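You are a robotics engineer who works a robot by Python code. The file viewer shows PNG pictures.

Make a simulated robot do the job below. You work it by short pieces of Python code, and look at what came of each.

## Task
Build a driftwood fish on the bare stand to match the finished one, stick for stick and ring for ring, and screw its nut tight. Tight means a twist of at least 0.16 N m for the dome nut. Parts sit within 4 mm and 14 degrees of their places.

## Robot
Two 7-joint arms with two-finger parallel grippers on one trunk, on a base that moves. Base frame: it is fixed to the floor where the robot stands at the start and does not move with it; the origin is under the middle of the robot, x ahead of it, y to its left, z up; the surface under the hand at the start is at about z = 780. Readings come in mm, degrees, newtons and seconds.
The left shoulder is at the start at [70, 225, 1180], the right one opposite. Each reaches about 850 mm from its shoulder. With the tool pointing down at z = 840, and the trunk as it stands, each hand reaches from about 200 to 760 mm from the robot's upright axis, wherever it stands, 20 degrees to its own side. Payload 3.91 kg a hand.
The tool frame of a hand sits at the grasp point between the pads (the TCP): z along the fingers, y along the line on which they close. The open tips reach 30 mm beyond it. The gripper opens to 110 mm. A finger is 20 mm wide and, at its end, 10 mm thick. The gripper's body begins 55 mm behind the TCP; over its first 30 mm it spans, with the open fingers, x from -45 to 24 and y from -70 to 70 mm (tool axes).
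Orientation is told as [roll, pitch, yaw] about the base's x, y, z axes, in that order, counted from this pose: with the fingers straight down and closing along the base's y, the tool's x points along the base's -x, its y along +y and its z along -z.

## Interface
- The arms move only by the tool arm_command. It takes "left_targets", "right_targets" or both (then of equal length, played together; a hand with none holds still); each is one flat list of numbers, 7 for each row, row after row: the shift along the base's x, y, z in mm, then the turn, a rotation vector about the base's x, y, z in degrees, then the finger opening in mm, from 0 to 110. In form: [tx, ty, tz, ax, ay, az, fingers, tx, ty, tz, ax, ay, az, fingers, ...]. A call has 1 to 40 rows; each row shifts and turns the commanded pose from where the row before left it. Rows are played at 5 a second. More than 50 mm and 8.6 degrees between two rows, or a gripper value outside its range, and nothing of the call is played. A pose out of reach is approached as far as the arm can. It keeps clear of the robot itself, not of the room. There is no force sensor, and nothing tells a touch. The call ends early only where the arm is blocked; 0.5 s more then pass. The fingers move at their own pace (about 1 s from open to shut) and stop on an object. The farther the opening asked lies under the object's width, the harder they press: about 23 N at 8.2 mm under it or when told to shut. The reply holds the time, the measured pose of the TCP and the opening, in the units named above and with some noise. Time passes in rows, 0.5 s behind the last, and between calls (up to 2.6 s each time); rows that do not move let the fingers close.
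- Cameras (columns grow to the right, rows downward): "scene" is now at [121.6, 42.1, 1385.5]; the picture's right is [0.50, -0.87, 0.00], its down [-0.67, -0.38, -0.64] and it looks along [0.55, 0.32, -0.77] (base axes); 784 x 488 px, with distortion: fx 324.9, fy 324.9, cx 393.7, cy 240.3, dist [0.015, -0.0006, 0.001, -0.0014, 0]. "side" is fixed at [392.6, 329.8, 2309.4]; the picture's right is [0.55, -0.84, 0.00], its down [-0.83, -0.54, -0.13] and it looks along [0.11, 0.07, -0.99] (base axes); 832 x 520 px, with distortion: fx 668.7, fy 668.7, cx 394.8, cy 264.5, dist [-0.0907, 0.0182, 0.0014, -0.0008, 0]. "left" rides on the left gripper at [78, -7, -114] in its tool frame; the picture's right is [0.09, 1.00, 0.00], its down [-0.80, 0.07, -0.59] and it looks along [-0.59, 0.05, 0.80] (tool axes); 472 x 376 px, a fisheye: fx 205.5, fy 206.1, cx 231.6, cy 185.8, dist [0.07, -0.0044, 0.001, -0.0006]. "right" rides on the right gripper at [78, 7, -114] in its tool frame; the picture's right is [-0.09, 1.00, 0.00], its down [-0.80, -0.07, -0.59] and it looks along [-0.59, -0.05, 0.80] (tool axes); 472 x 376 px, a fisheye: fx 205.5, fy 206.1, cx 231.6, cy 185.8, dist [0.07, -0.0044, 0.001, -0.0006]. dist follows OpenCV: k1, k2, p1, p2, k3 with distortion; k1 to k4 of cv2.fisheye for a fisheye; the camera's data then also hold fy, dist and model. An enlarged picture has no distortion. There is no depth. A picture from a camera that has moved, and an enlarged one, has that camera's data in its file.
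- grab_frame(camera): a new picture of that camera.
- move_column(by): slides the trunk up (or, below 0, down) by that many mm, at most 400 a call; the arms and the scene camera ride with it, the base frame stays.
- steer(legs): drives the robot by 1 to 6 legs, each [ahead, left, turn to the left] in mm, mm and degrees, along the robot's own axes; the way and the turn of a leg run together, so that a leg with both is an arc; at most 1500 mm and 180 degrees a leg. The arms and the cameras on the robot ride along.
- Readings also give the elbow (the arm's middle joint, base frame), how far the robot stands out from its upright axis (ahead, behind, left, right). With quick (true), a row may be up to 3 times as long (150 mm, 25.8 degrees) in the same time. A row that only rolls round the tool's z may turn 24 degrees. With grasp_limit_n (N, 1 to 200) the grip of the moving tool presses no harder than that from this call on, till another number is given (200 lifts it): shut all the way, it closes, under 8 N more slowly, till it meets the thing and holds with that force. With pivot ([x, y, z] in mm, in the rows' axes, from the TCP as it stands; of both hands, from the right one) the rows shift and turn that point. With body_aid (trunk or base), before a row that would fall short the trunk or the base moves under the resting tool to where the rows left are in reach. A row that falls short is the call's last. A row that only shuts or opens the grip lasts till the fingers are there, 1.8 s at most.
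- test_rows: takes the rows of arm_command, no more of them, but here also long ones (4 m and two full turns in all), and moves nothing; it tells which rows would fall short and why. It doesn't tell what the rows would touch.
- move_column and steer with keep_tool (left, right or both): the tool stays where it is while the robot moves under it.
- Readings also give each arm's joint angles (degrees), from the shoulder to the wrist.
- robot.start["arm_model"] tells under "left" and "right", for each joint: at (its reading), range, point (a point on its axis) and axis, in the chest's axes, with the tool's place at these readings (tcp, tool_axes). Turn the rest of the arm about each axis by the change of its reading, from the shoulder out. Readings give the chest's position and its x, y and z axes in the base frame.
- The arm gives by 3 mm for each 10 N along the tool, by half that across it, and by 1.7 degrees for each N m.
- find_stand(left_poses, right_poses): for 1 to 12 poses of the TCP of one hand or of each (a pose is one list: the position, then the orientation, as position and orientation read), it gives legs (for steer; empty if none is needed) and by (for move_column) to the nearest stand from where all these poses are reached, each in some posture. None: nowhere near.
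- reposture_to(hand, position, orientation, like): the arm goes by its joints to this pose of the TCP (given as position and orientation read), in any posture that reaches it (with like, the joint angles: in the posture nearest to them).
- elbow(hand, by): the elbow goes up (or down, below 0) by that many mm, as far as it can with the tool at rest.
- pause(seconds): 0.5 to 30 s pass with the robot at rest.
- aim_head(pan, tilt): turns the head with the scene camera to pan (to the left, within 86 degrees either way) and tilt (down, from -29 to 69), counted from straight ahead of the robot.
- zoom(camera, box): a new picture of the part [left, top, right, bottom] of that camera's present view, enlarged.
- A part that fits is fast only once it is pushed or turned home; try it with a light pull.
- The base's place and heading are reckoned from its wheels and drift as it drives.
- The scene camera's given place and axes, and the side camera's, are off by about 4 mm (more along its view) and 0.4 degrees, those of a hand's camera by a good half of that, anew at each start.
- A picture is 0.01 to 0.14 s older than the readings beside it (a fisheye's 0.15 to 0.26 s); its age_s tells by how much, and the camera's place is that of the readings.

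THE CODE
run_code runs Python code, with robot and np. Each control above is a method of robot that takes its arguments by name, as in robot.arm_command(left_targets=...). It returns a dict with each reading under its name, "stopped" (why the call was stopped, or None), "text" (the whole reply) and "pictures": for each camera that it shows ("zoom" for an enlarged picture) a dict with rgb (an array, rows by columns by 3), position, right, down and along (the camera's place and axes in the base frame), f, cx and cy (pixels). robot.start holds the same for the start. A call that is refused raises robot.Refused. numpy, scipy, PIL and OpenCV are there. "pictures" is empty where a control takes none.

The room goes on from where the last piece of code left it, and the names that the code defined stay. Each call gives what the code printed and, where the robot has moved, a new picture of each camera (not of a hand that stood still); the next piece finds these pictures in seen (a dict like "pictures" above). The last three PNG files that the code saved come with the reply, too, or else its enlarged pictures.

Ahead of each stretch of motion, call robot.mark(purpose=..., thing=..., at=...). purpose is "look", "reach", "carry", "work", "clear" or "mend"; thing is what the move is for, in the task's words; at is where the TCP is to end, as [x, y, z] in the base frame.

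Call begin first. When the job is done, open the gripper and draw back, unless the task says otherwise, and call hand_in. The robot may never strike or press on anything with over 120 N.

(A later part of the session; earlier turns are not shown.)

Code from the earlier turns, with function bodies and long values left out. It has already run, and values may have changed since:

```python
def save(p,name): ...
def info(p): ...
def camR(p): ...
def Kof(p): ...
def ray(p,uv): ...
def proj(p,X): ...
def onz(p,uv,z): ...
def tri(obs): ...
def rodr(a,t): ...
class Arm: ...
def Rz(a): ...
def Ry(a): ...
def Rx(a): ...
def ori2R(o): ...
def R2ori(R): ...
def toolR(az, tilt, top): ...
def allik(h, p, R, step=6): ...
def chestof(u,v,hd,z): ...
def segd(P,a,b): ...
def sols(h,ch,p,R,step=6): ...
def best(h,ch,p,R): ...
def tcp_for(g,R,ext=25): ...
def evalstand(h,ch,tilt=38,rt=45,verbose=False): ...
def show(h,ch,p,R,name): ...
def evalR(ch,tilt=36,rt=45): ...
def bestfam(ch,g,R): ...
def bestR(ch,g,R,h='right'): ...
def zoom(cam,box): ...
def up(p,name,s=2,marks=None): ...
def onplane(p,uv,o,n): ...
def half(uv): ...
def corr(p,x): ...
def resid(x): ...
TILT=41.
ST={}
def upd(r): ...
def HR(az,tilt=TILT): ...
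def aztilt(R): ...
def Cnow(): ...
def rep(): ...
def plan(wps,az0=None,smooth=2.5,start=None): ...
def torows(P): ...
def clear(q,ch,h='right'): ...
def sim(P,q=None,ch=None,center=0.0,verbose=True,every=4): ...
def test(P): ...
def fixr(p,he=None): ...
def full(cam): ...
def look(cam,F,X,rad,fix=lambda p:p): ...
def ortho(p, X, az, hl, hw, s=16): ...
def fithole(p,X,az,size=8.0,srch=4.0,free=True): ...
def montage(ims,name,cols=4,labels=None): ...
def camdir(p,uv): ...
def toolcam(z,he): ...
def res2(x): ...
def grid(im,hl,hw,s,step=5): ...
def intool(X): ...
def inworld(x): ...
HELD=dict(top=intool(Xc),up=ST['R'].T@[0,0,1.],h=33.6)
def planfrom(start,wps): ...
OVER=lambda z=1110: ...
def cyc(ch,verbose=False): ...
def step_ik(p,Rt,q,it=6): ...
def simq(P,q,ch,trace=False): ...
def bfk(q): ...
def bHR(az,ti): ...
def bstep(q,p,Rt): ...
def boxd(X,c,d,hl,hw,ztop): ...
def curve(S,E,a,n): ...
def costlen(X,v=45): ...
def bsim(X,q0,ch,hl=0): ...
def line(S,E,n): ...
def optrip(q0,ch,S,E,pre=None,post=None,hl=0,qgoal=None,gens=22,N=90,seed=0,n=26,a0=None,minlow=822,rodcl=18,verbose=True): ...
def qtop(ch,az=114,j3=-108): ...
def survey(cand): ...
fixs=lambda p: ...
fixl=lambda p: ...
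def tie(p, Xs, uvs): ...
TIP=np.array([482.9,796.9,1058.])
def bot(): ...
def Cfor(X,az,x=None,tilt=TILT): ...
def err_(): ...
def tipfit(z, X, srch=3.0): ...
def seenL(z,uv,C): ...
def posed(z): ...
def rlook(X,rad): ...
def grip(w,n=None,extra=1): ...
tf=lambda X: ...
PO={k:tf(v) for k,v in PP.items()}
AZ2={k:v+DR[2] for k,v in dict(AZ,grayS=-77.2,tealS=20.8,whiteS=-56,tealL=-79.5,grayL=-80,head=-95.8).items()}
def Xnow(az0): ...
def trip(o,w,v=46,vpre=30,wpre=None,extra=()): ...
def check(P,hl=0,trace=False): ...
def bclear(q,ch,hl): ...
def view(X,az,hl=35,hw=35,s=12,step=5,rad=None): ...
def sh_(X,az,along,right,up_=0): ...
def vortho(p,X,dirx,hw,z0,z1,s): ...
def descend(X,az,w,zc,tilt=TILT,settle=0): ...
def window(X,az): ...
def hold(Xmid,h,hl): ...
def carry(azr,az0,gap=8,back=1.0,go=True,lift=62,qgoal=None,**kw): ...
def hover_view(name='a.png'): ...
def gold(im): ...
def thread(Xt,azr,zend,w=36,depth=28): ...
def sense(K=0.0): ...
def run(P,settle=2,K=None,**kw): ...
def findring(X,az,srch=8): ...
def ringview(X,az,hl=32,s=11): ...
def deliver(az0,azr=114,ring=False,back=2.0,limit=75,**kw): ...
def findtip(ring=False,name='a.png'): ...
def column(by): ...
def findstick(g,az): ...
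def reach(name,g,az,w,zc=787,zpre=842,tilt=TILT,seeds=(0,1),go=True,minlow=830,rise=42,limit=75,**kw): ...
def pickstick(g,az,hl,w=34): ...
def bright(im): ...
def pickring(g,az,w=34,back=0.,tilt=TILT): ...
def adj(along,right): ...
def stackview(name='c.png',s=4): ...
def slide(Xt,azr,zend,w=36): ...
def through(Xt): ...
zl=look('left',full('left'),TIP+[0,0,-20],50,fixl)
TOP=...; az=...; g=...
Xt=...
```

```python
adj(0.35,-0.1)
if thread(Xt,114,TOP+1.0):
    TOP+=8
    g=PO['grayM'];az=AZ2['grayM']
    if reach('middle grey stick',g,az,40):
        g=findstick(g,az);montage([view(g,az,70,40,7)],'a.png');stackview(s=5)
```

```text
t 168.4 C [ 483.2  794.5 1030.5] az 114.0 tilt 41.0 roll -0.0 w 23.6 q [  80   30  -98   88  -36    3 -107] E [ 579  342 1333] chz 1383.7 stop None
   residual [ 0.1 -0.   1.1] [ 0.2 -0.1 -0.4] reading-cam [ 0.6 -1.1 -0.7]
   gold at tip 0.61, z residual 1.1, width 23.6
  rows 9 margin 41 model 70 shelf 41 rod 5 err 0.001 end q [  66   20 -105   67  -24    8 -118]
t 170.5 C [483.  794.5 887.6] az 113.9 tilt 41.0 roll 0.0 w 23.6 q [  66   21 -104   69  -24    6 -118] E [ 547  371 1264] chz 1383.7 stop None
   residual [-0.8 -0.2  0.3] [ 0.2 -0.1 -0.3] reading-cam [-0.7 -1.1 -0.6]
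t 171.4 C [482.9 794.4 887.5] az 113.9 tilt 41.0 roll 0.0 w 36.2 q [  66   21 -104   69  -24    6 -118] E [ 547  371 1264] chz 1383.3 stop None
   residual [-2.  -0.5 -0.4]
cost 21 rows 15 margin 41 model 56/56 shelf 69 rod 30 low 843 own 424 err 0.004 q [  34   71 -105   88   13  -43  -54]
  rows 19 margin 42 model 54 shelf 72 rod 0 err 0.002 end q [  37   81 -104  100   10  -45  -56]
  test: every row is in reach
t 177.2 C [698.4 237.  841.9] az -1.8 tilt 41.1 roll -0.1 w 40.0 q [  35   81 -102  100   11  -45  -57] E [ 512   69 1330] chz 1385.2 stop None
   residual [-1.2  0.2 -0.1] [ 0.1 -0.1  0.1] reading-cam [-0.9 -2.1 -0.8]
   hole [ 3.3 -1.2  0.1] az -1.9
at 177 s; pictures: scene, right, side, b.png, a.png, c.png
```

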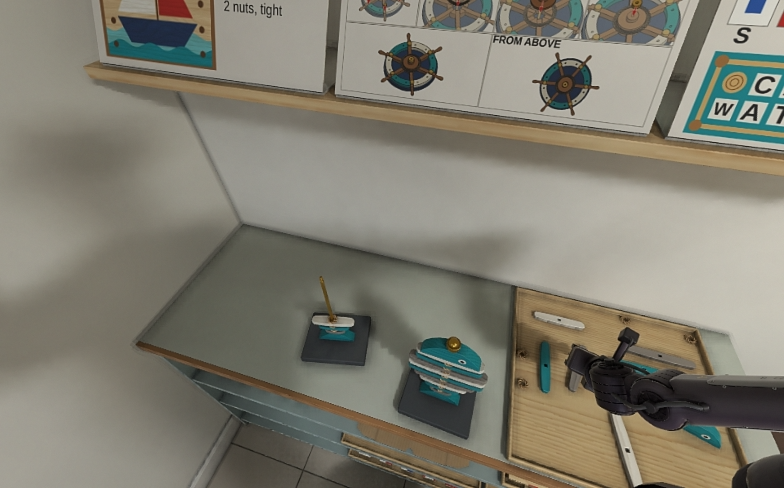

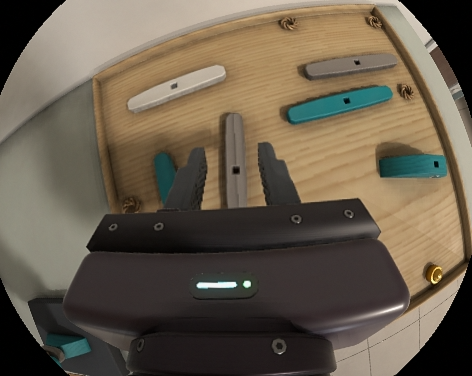

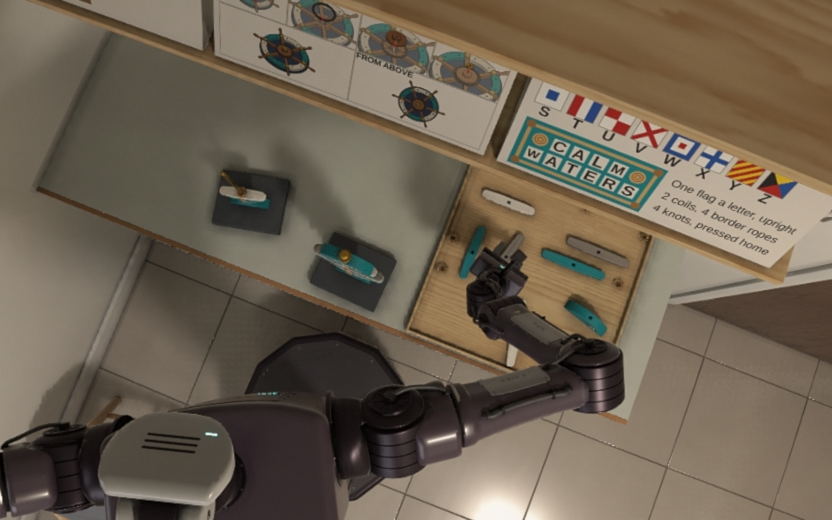

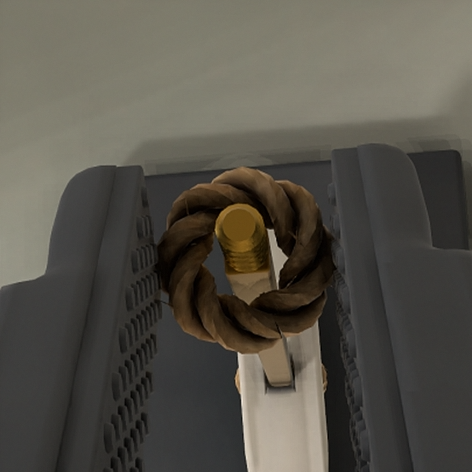

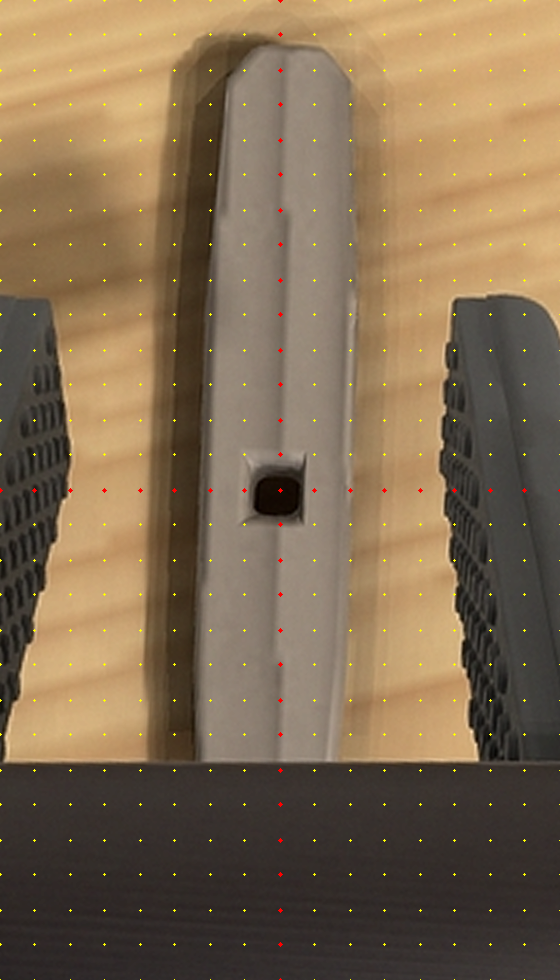

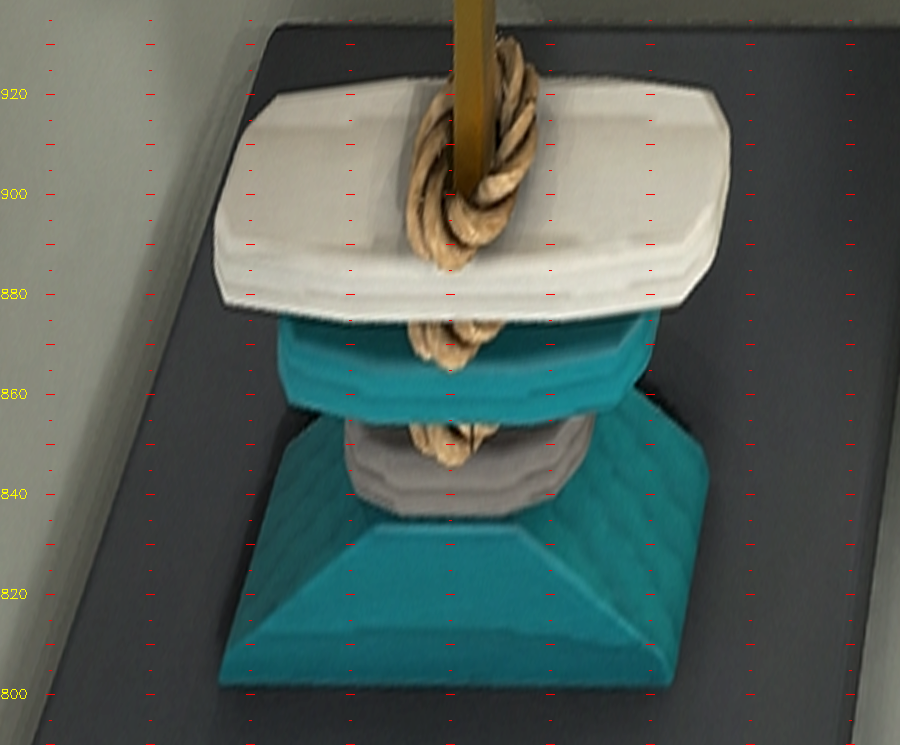

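```python
g=sh_(g,az,-0.3,-0.6);az=-3.9
if pickstick(g,az,63):Xt=deliver(az)
```

```text
rows 6 margin 44 model 146 shelf 162 rod 457 err 0.000 end q [  33   71 -102   88   11  -44  -52]
t 179.2 C [702.4 236.4 787.4] az -3.9 tilt 41.0 roll 0.0 w 34.2 q [  35   71 -105   88   11  -44  -51] E [ 521   99 1287] chz 1383.8 stop None
   residual [ 0.   0.6 -0.2] [-0.   0.1 -0.1] reading-cam [ 1.4 -0.4 -0.5]
t 180.8 C [702.4 236.5 787.4] az -3.9 tilt 41.0 roll 0.0 w 22.0 q [  35   71 -105   88   11  -44  -52] E [ 521   98 1283] chz 1383.8 stop None
   residual [-0.   1.5  0. ]
   window along 0.19 right 0.03 size 5.5 x 6.6
   grip ok True
cost 25 rows 16 margin 39 model 60/60 shelf 29 rod 14 low 843 own 423 err 0.012 q [  65   20 -101   67  -27    6 -120]
  rows 22 margin 40 model 60 shelf 33 rod 0 err 0.002 end q [  80   29  -93   87  -43    4 -107]
  test: every row is in reach
t 186.3 C [ 484.3  794.3 1067.5] az 114.1 tilt 41.0 roll -0.0 w 22.0 q [  81   31  -93   90  -43    4 -106] E [ 584  341 1340] chz 1381.8 stop None
   residual [ 1.  -0.9  0.2] [-0.1  0.   0.1] reading-cam [ 0.1 -1.7 -2. ]
   hole bottom - tip: along -2.77 left -0.26 up 8.13  lean [0.0, 0.0]
   tip seen: along -0.96 right -0.96  gold 8582 misfit 264 of 12888
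at 186 s; pictures: scene, right, side, b.png, a.png
```

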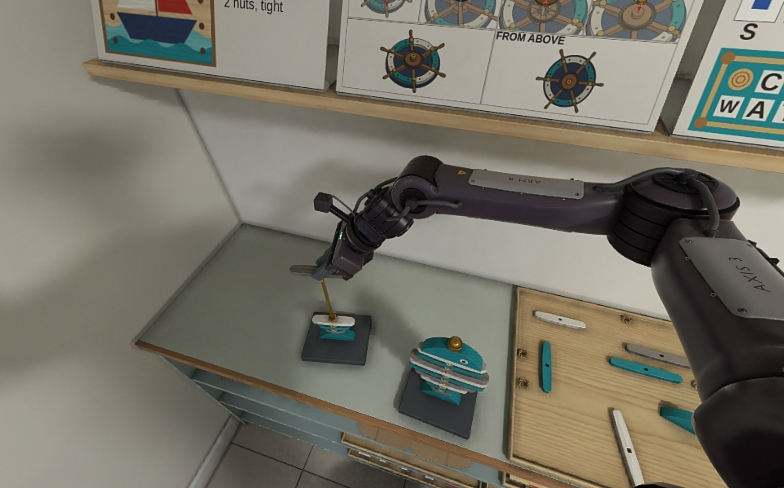

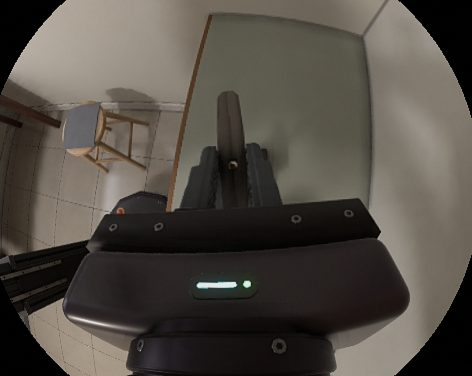

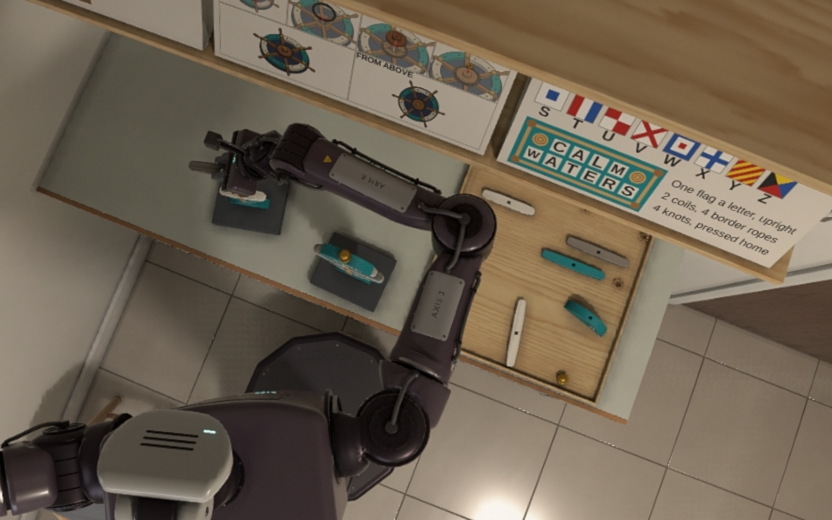

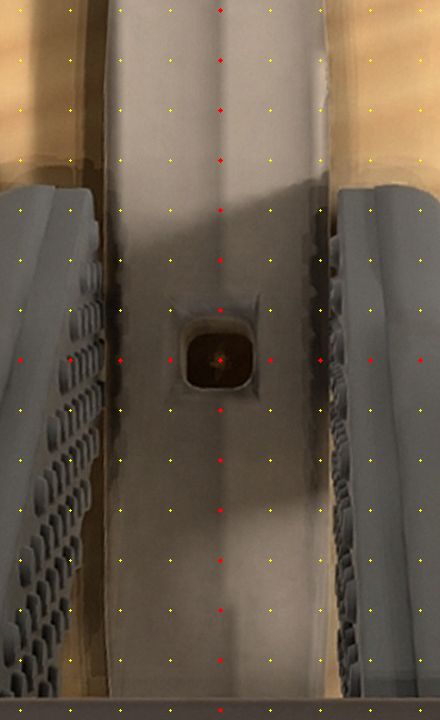

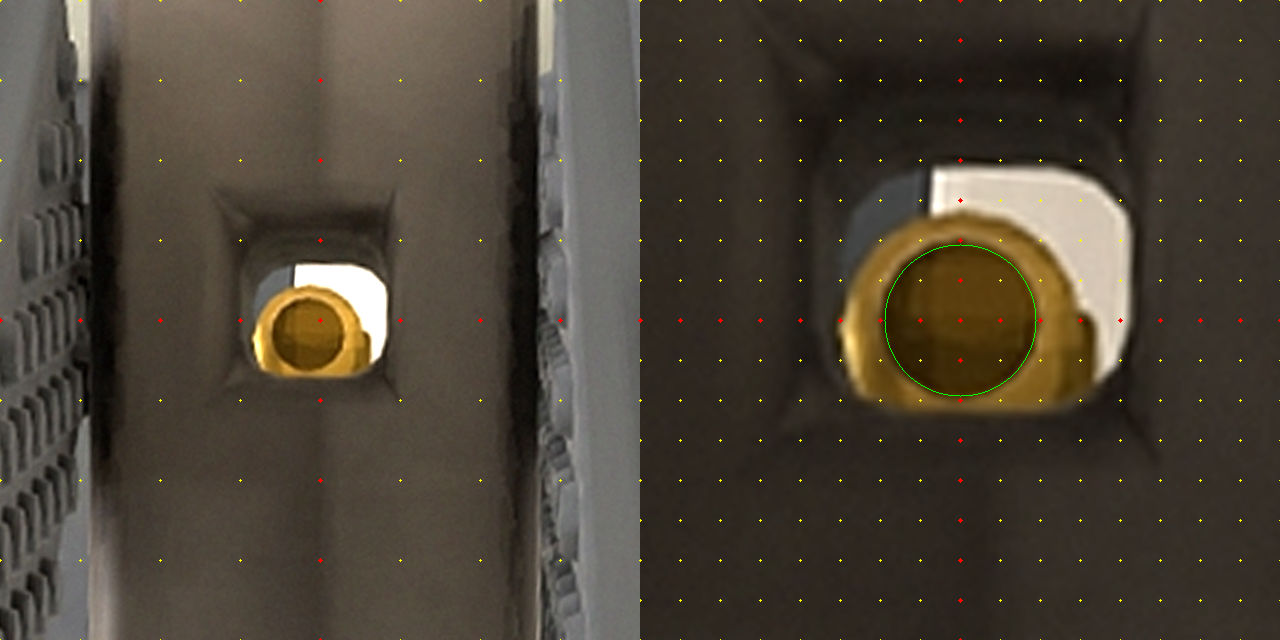

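```python
if thread(Xt,114,TOP+1.0):
    TOP+=12
    g=np.r_[PO['ring2'][:2],790];az=102.5
    if reach('fourth rope ring',g,az,37):
        g=findring(g,az);montage([ringview(g,az,40,10)],'a.png')
```

```text
t 188.6 C [ 482.5  795.4 1031.4] az 114.0 tilt 41.0 roll -0.0 w 22.0 q [  78   29  -95   87  -39    3 -109] E [ 578  343 1326] chz 1381.8 stop None
   residual [-0.   1.2 -0.3] [-0.1  0.1 -0.4] reading-cam [ 1.  -0.4  0.1]
   gold at tip 0.61, z residual -0.3, width 22.0
  rows 9 margin 44 model 75 shelf 45 rod 4 err 0.001 end q [  66   21 -101   69  -27    6 -120]
t 190.7 C [482.4 795.4 896.3] az 113.9 tilt 41.0 roll -0.0 w 22.0 q [  65   22 -101   70  -27    5 -119] E [ 550  366 1260] chz 1381.8 stop None
   residual [-0.2 -0.2 -0.4] [-0.1 -0.  -0.4] reading-cam [-0.6 -1.3  0.1]
t 191.7 C [482.4 795.4 896.3] az 113.9 tilt 41.0 roll -0.0 w 35.6 q [  66   22 -101   70  -27    5 -119] E [ 550  366 1260] chz 1381.8 stop None
   residual [-0.7 -0.4 -0.2]
cost 15 rows 10 margin 29 model 54/54 shelf 66 rod 24 low 845 own 426 err 0.002 q [  43   70 -112   77    5   30 -136]
  rows 14 margin 29 model 51 shelf 66 rod -2 err 0.002 end q [  50   80 -111   89   -4   28 -140]
  test: every row is in reach
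t 195.6 C [600.9 346.8 841.7] az 102.4 tilt 41.1 roll -0.1 w 35.6 q [  48   80 -108   89   -4   28 -140] E [ 517   77 1331] chz 1382.3 stop None
   residual [ 0.6 -0.3 -0.4] [ 0.2  0.2 -0.2] reading-cam [ 1.1 -0.7 -0.8]
   ring along -2.38 right -0.88 score 0.61
at 196 s; pictures: scene, right, side, b.png, c.png, a.png
```

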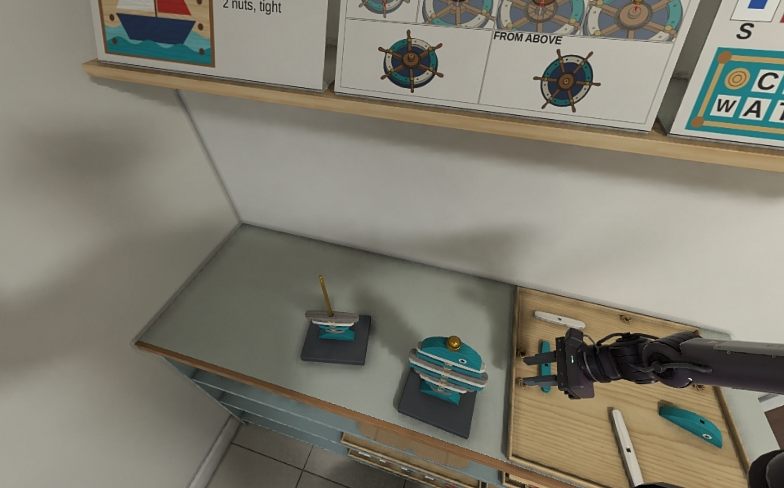

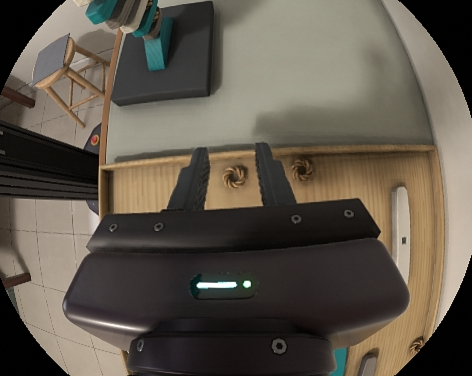

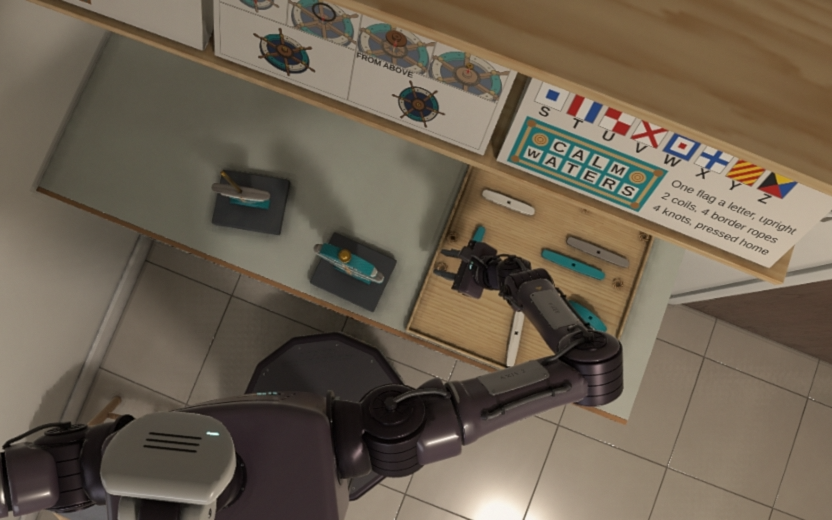

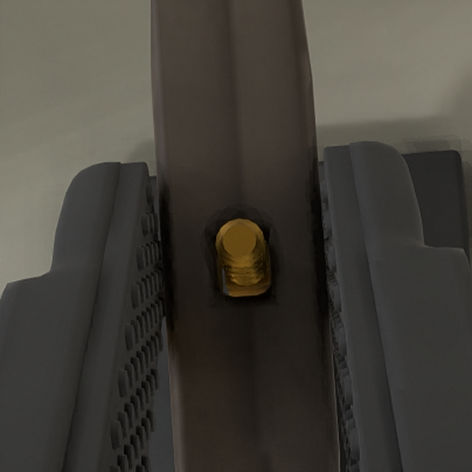

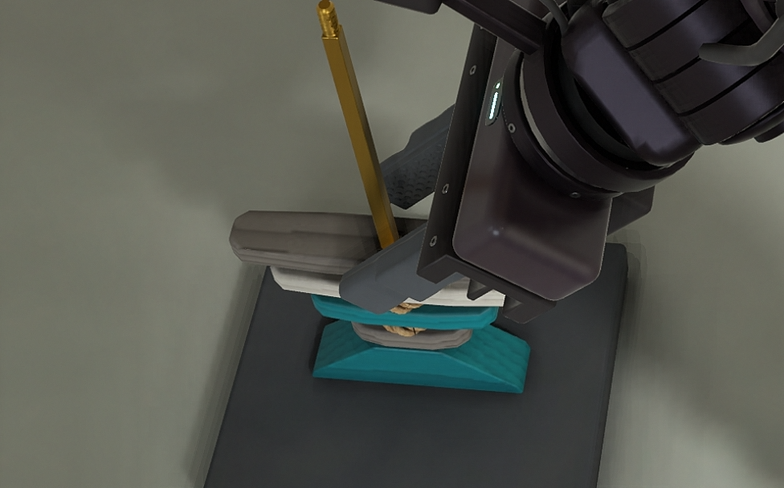

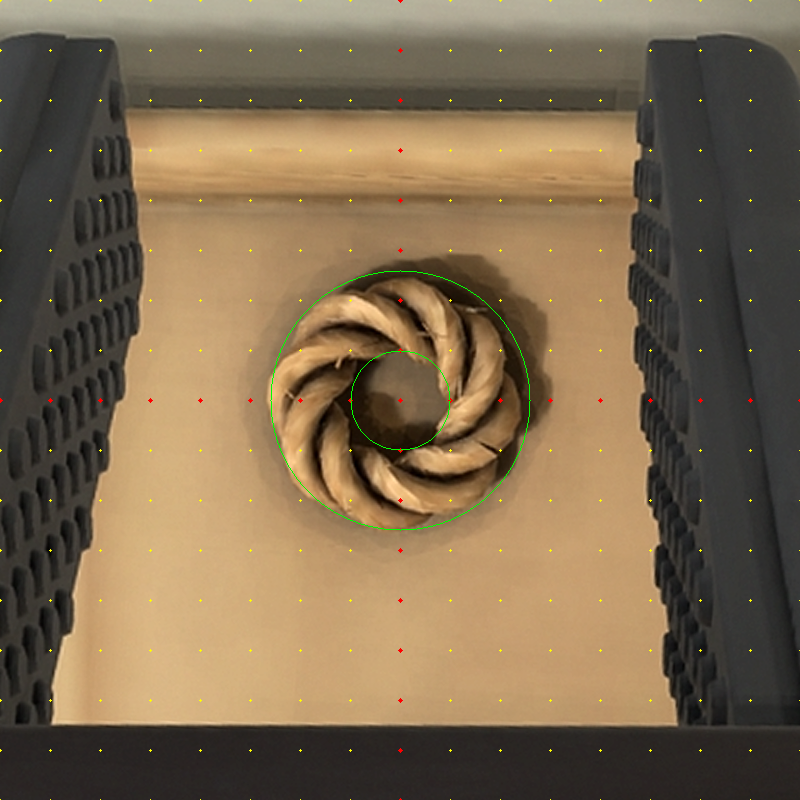

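```python
if pickring(sh_(g,az,-0.3,-0.6),az,w=34):Xt=deliver(az,ring=True)
```

```text
rows 6 margin 32 model 101 shelf 150 rod 370 err 0.001 end q [  41   71 -109   77    3   30 -137]
t 197.4 C [599.8 344.3 786.8] az 102.5 tilt 41.0 roll 0.0 w 33.5 q [  44   71 -113   78    5   30 -136] E [ 532  110 1294] chz 1380.5 stop None
   residual [0.5 1.3 0.2] [-0.1 -0.1 -0. ] reading-cam [-0.4 -0.7 -1.8]
t 199.0 C [599.8 344.3 786.9] az 102.5 tilt 41.0 roll 0.0 w 23.5 q [  44   71 -113   78    5   30 -136] E [ 532  110 1294] chz 1380.6 stop None
   residual [-0.2  0.7  1. ]
   grip ok True
cost 19 rows 12 margin 31 model 54/54 shelf 30 rod 26 low 856 own 431 err 0.003 q [  68   21 -103   70  -26    6 -117]
  rows 18 margin 31 model 53 shelf 33 rod 16 err 0.002 end q [  83   29  -96   88  -41    5 -105]
  test: every row is in reach
t 203.9 C [ 483.5  794.5 1066.5] az 114.0 tilt 40.9 roll 0.1 w 23.4 q [  82   31  -95   90  -41    4 -106] E [ 582  341 1344] chz 1384.3 stop None
   residual [-0.5 -0.9 -0.6] [-0.1 -0.2  0. ] reading-cam [ 0.  -0.6 -1.9]
   hole bottom - tip: along -2.41 left 0.41 up 7.62  lean [-0.1, 0.0]
   tip seen: along 1.08 right -0.12  gold 15527 misfit 3077 of 23068
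at 204 s; pictures: scene, right, side, b.png, a.png
```

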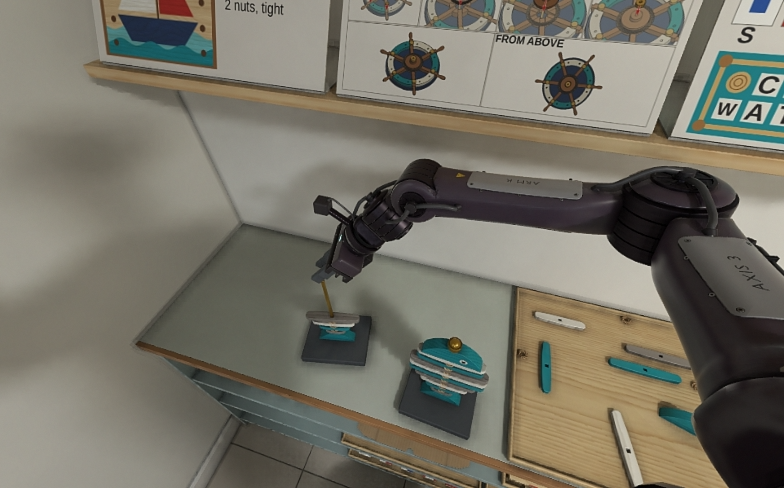

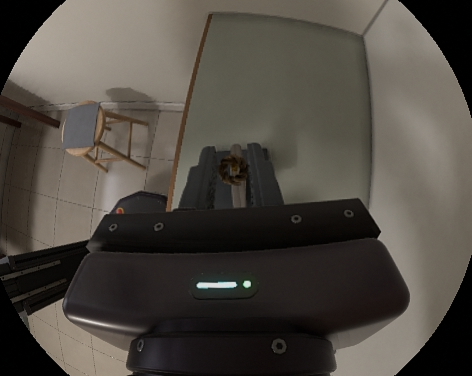

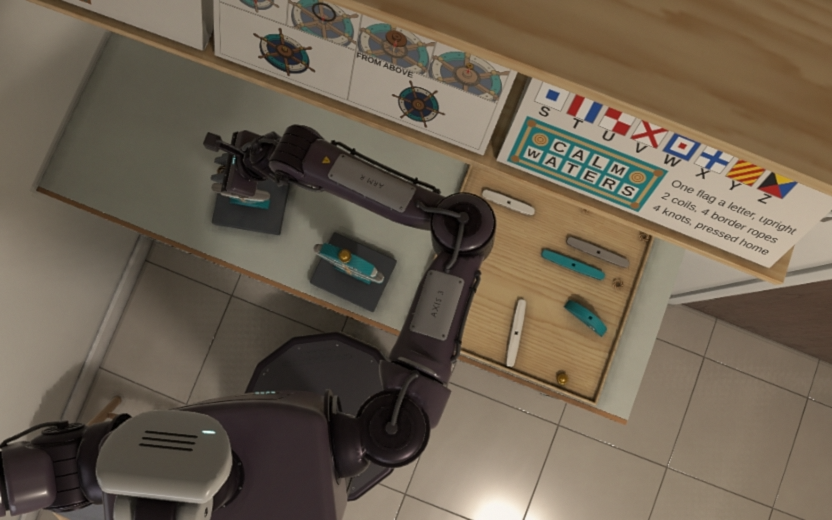

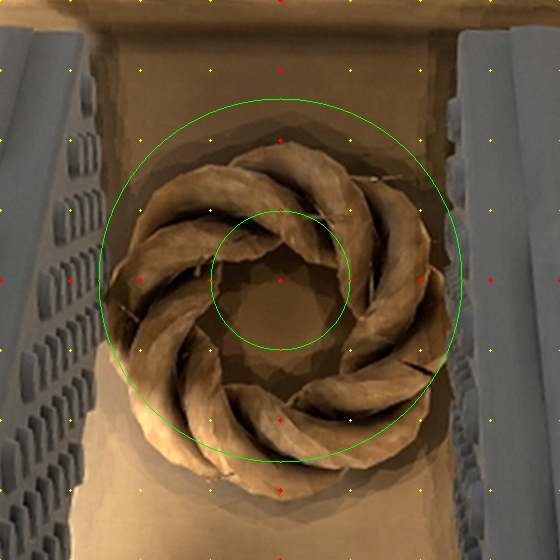

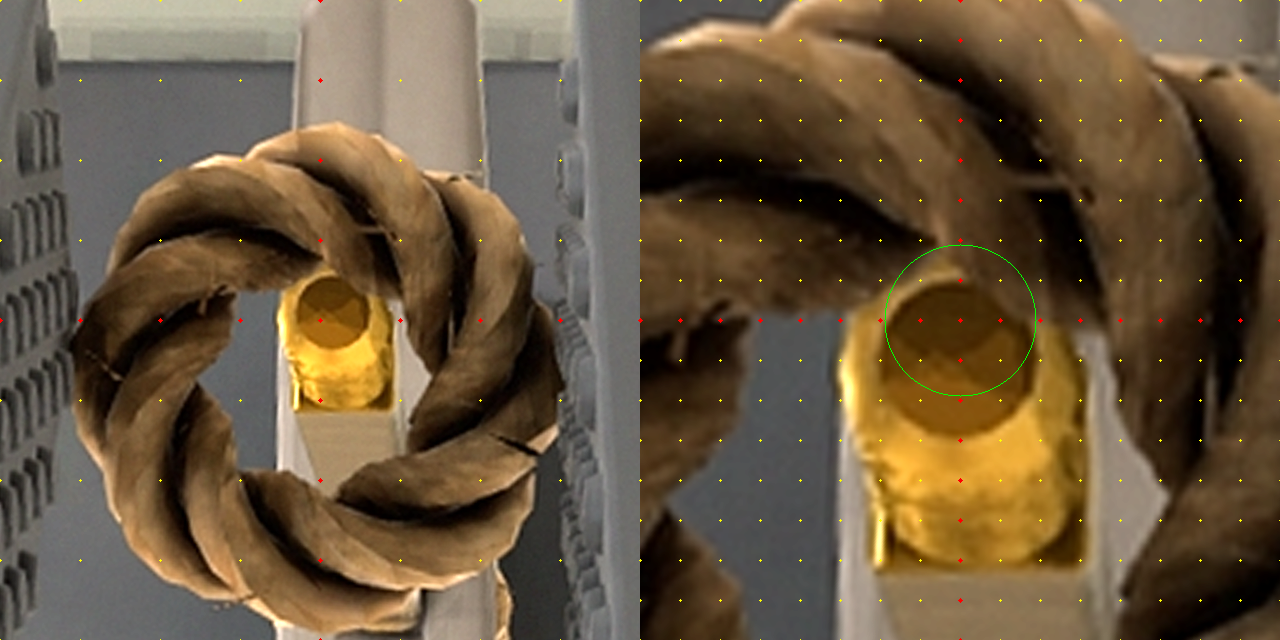

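```python
adj(-2.9,-0.1);Xt=sh_(Xt,114,-0.97,-0.08)
if thread(Xt,114,TOP+1.0):
    TOP+=8
    g=PO['tealL'];az=AZ2['tealL']
    if reach('long teal stick',g,az,36,minlow=840):
        g=findstick(g,az);montage([view(g,az,85,50,6)],'a.png');stackview(s=5)
```

```text
t 206.3 C [ 481.6  799.6 1030.9] az 114.0 tilt 41.0 roll -0.0 w 23.4 q [  78   28  -96   86  -38    3 -109] E [ 582  349 1329] chz 1384.3 stop None
   residual [-0.1  0.4  0.1] [-0.1 -0.2  0. ] reading-cam [-0.  -1.2 -0.4]
   gold at tip 0.61, z residual 0.1, width 23.4
  rows 8 margin 44 model 85 shelf 44 rod 5 err 0.001 end q [  67   21 -102   69  -27    6 -118]
t 208.2 C [481.8 799.7 908. ] az 114.0 tilt 41.0 roll 0.0 w 23.4 q [  67   21 -102   70  -27    6 -118] E [ 552  371 1271] chz 1384.4 stop None
   residual [1.  0.6 0.4] [-0.1 -0.2  0.1] reading-cam [ 0.4 -0.3 -1. ]
t 209.2 C [481.9 799.8 908. ] az 114.0 tilt 41.0 roll 0.0 w 36.2 q [  67   21 -102   70  -27    6 -118] E [ 549  369 1272] chz 1384.3 stop None
   residual [0.6 0.7 0.3]
cost 34 rows 25 margin 24 model 57/57 shelf 66 rod 19 low 840 own 428 err 0.013 q [ 21  48 -35  38 -44 -58 -14]
  rows 29 margin 23 model 55 shelf 70 rod 0 err 0.002 end q [ 16  55 -28  51 -60 -62  -3]
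  test: every row is in reach
t 216.1 C [768.9  97.7 843.1] az -78.7 tilt 41.1 roll 0.1 w 36.2 q [ 17  56 -29  52 -62 -61   0] E [ 503  131 1218] chz 1384.8 stop None
   residual [-1.1 -0.   1.5] [-0.1  0.1  0.1] reading-cam [-0.2 -1.8 -0.1]
   hole [ 1.8  0.6 -0. ] az -74.4
at 216 s; pictures: scene, right, side, b.png, a.png, c.png
```

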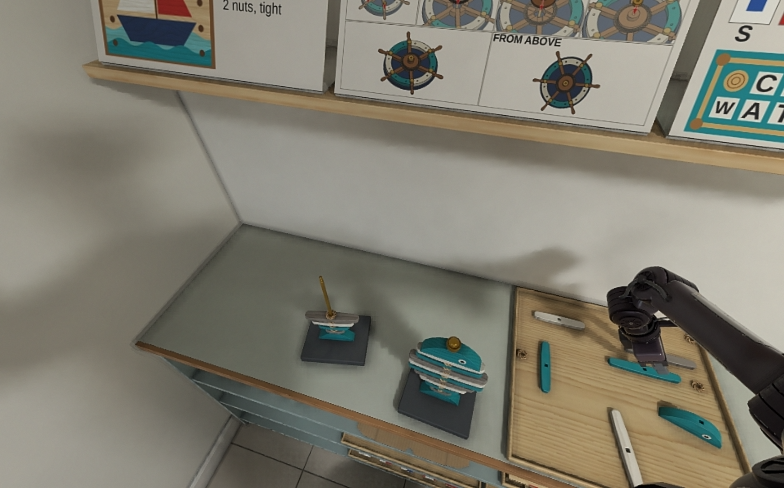

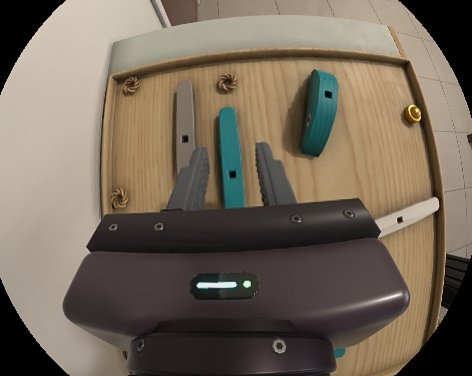

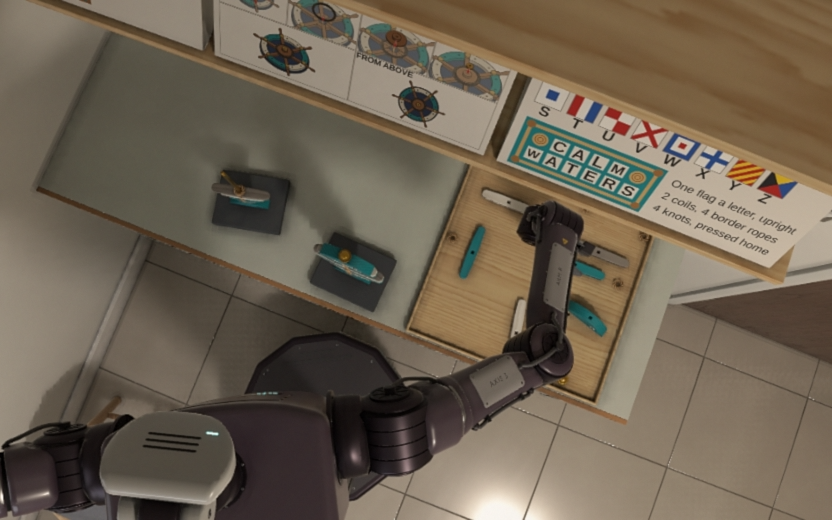

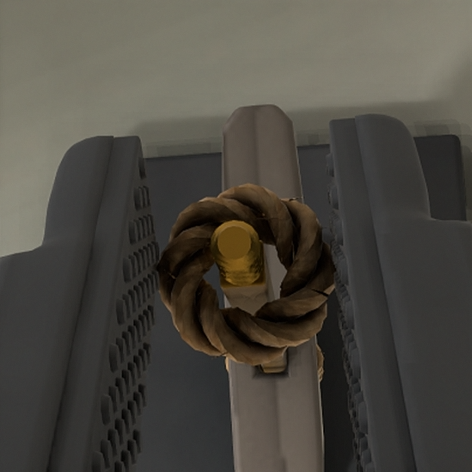

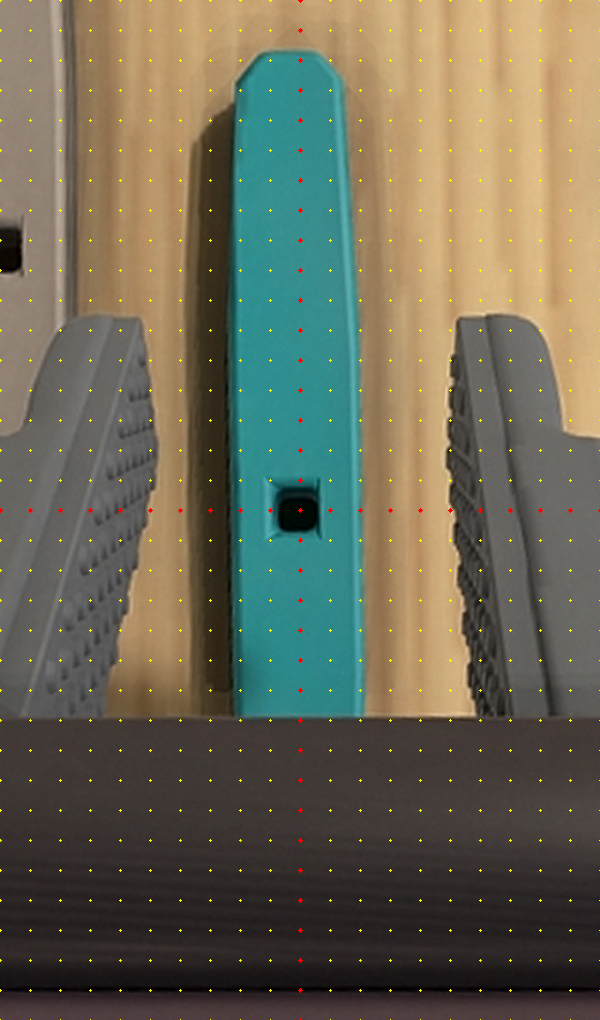

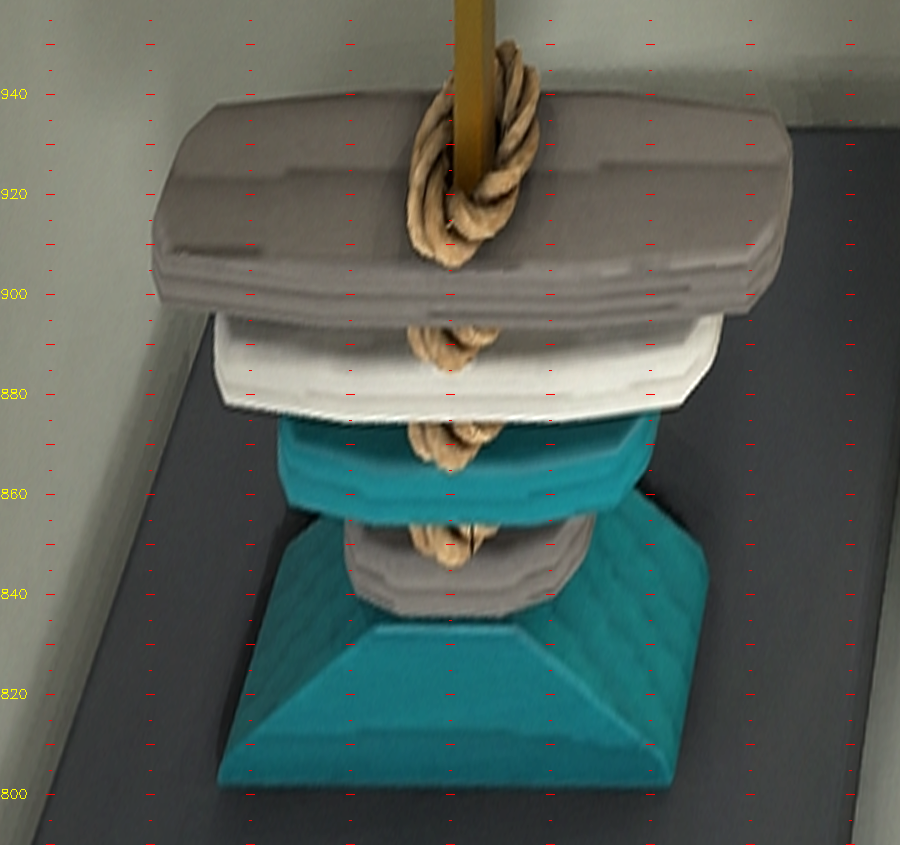

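```python
g=sh_(g,az,-0.2,-0.6);az=-77.9
if pickstick(g,az,76,w=33):Xt=deliver(az)
```

```text
rows 6 margin 22 model 259 shelf 126 rod 495 err 0.002 end q [ 22  48 -37  38 -45 -57 -13]
t 217.6 C [772.4  98.8 787.3] az -77.9 tilt 41.0 roll 0.1 w 32.9 q [ 22  48 -37  37 -45 -57 -13] E [ 507  165 1197] chz 1384.8 stop None
   residual [ 1.8  1.3 -0.7] [-0.1  0.3 -0.2] reading-cam [ 0.7 -2.3 -0.8]
t 219.2 C [772.5  98.9 787.1] az -78.0 tilt 41.0 roll 0.1 w 21.5 q [ 22  49 -37  38 -45 -57 -13] E [ 504  163 1197] chz 1384.8 stop None
   residual [ 1.   0.5 -1.3]
   window along 2.69 right -0.03 size 5.4 x 6.6
   grip ok True
cost 35 rows 25 margin 21 model 54/54 shelf 35 rod 19 low 835 own 435 err 0.020 q [  76   20 -116   72  -18    9 -107]
  rows 31 margin 22 model 54 shelf 35 rod 0 err 0.003 end q [  92   28 -110   89  -31    9  -98]
  test: every row is in reach
t 226.5 C [ 484.3  793.  1067.1] az 113.9 tilt 41.0 roll 0.0 w 21.5 q [  91   30 -108   91  -32    8  -99] E [ 586  346 1382] chz 1383.2 stop None
   residual [-1.   0.6 -0.1] [-0.  -0.1 -0.1] reading-cam [ 2.4 -0.8 -0.4]
   hole bottom - tip: along -1.44 left 0.33 up 7.95  lean [-0.0, 0.1]
   tip seen: along -1.08 right 0.24  gold 4311 misfit 114 of 12853
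at 227 s; pictures: scene, right, side, b.png, a.png
```

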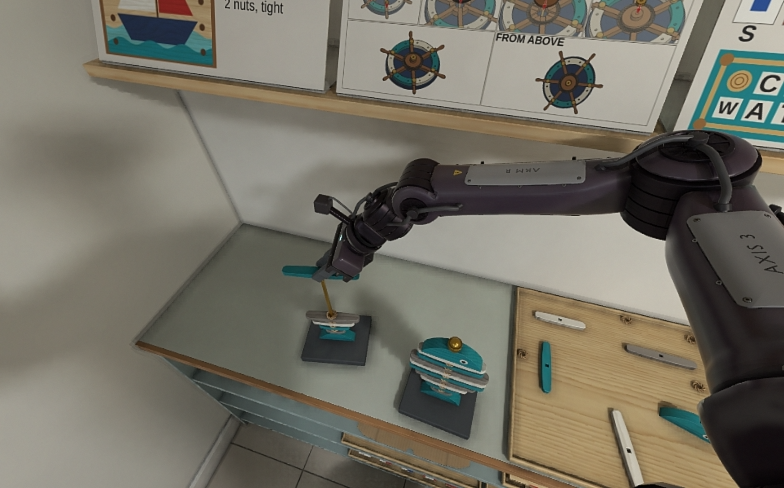

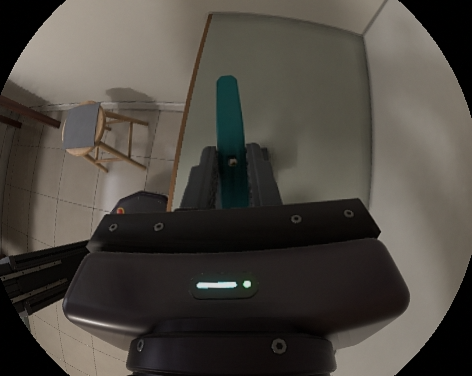

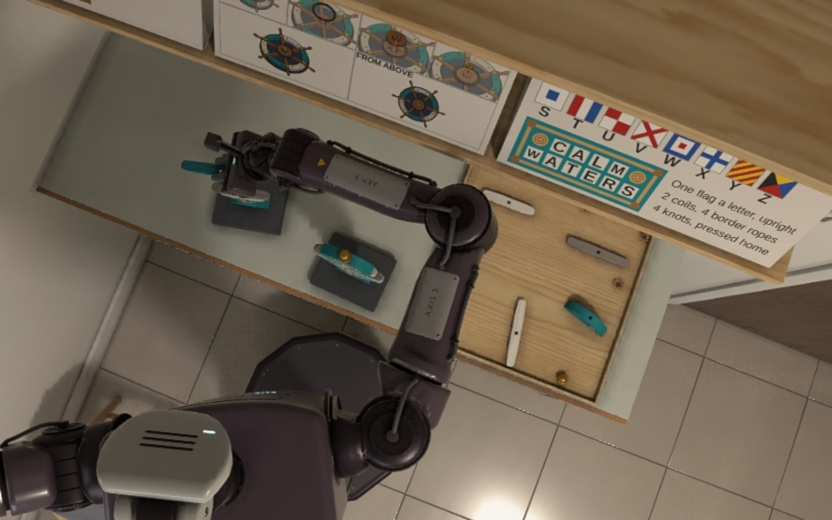

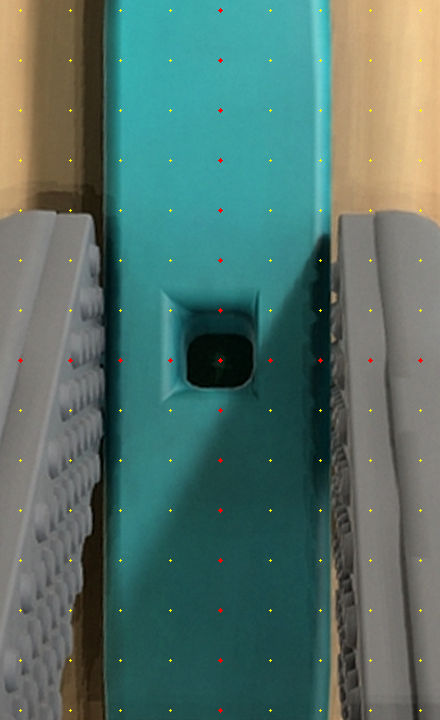

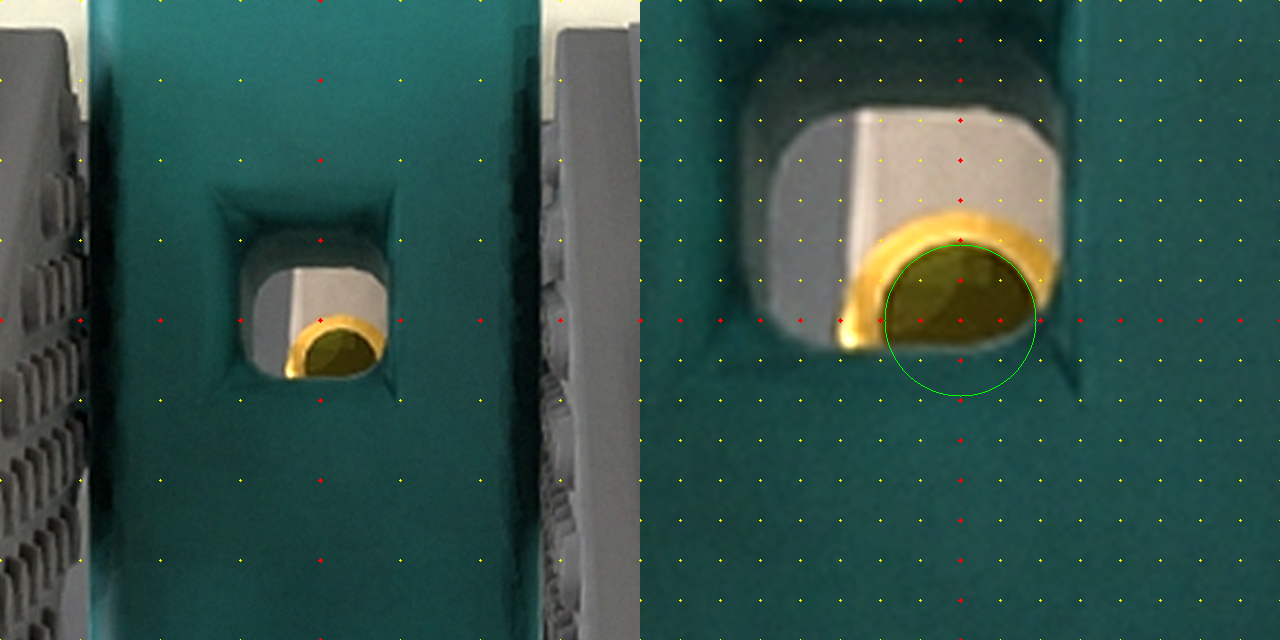

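```python
if thread(Xt,114,TOP+1.0):
    TOP+=12
    g=np.r_[PO['ring1'][:2],790];az=102.5
    if reach('fifth rope ring',g,az,37):
        g=findring(g,az);montage([ringview(g,az,40,10)],'a.png')
```

```text
t 228.6 C [ 484.7  793.6 1031.1] az 114.0 tilt 41.0 roll -0.0 w 21.5 q [  87   28 -109   88  -29    8 -102] E [ 582  353 1364] chz 1382.1 stop None
   residual [-0.5  1.2  0.3] [0.1 0.3 0.2] reading-cam [ 1.7 -1.3  0.4]
   gold at tip 0.61, z residual 0.3, width 21.5
  rows 8 margin 33 model 86 shelf 36 rod 5 err 0.001 end q [  75   21 -114   73  -20    9 -109]
t 230.5 C [484.9 793.5 916.1] az 114.0 tilt 41.0 roll -0.0 w 21.8 q [  75   22 -115   74  -19    8 -108] E [ 561  377 1302] chz 1382.0 stop None
   residual [ 0.9 -0.6 -0.3] [0.  0.1 0. ] reading-cam [ 0.2 -1.4 -0.7]
t 231.3 C [484.9 793.4 916.1] az 114.0 tilt 41.0 roll -0.0 w 36.0 q [  75   22 -115   74  -19    8 -108] E [ 561  377 1302] chz 1383.9 stop None
   residual [ 0.5 -0.3 -0.1]
cost 14 rows 10 margin 19 model 54/54 shelf 42 rod 20 low 847 own 436 err 0.002 q [  53   61 -123   61   10   38 -125]
  rows 14 margin 19 model 53 shelf 42 rod -1 err 0.002 end q [  65   70 -127   74    1   36 -130]
  test: every row is in reach
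t 235.2 C [671.3 366.  842.5] az 102.6 tilt 41.0 roll -0.2 w 36.0 q [  62   71 -122   74   -2   36 -133] E [ 545  118 1323] chz 1383.9 stop None
   residual [-0.9  0.2  0.6] [-0.   0.3  0.2] reading-cam [ 1.3 -0.1 -0.2]
   ring along -1.00 right 1.00 score 0.60
at 235 s; pictures: scene, right, side, b.png, c.png, a.png
```

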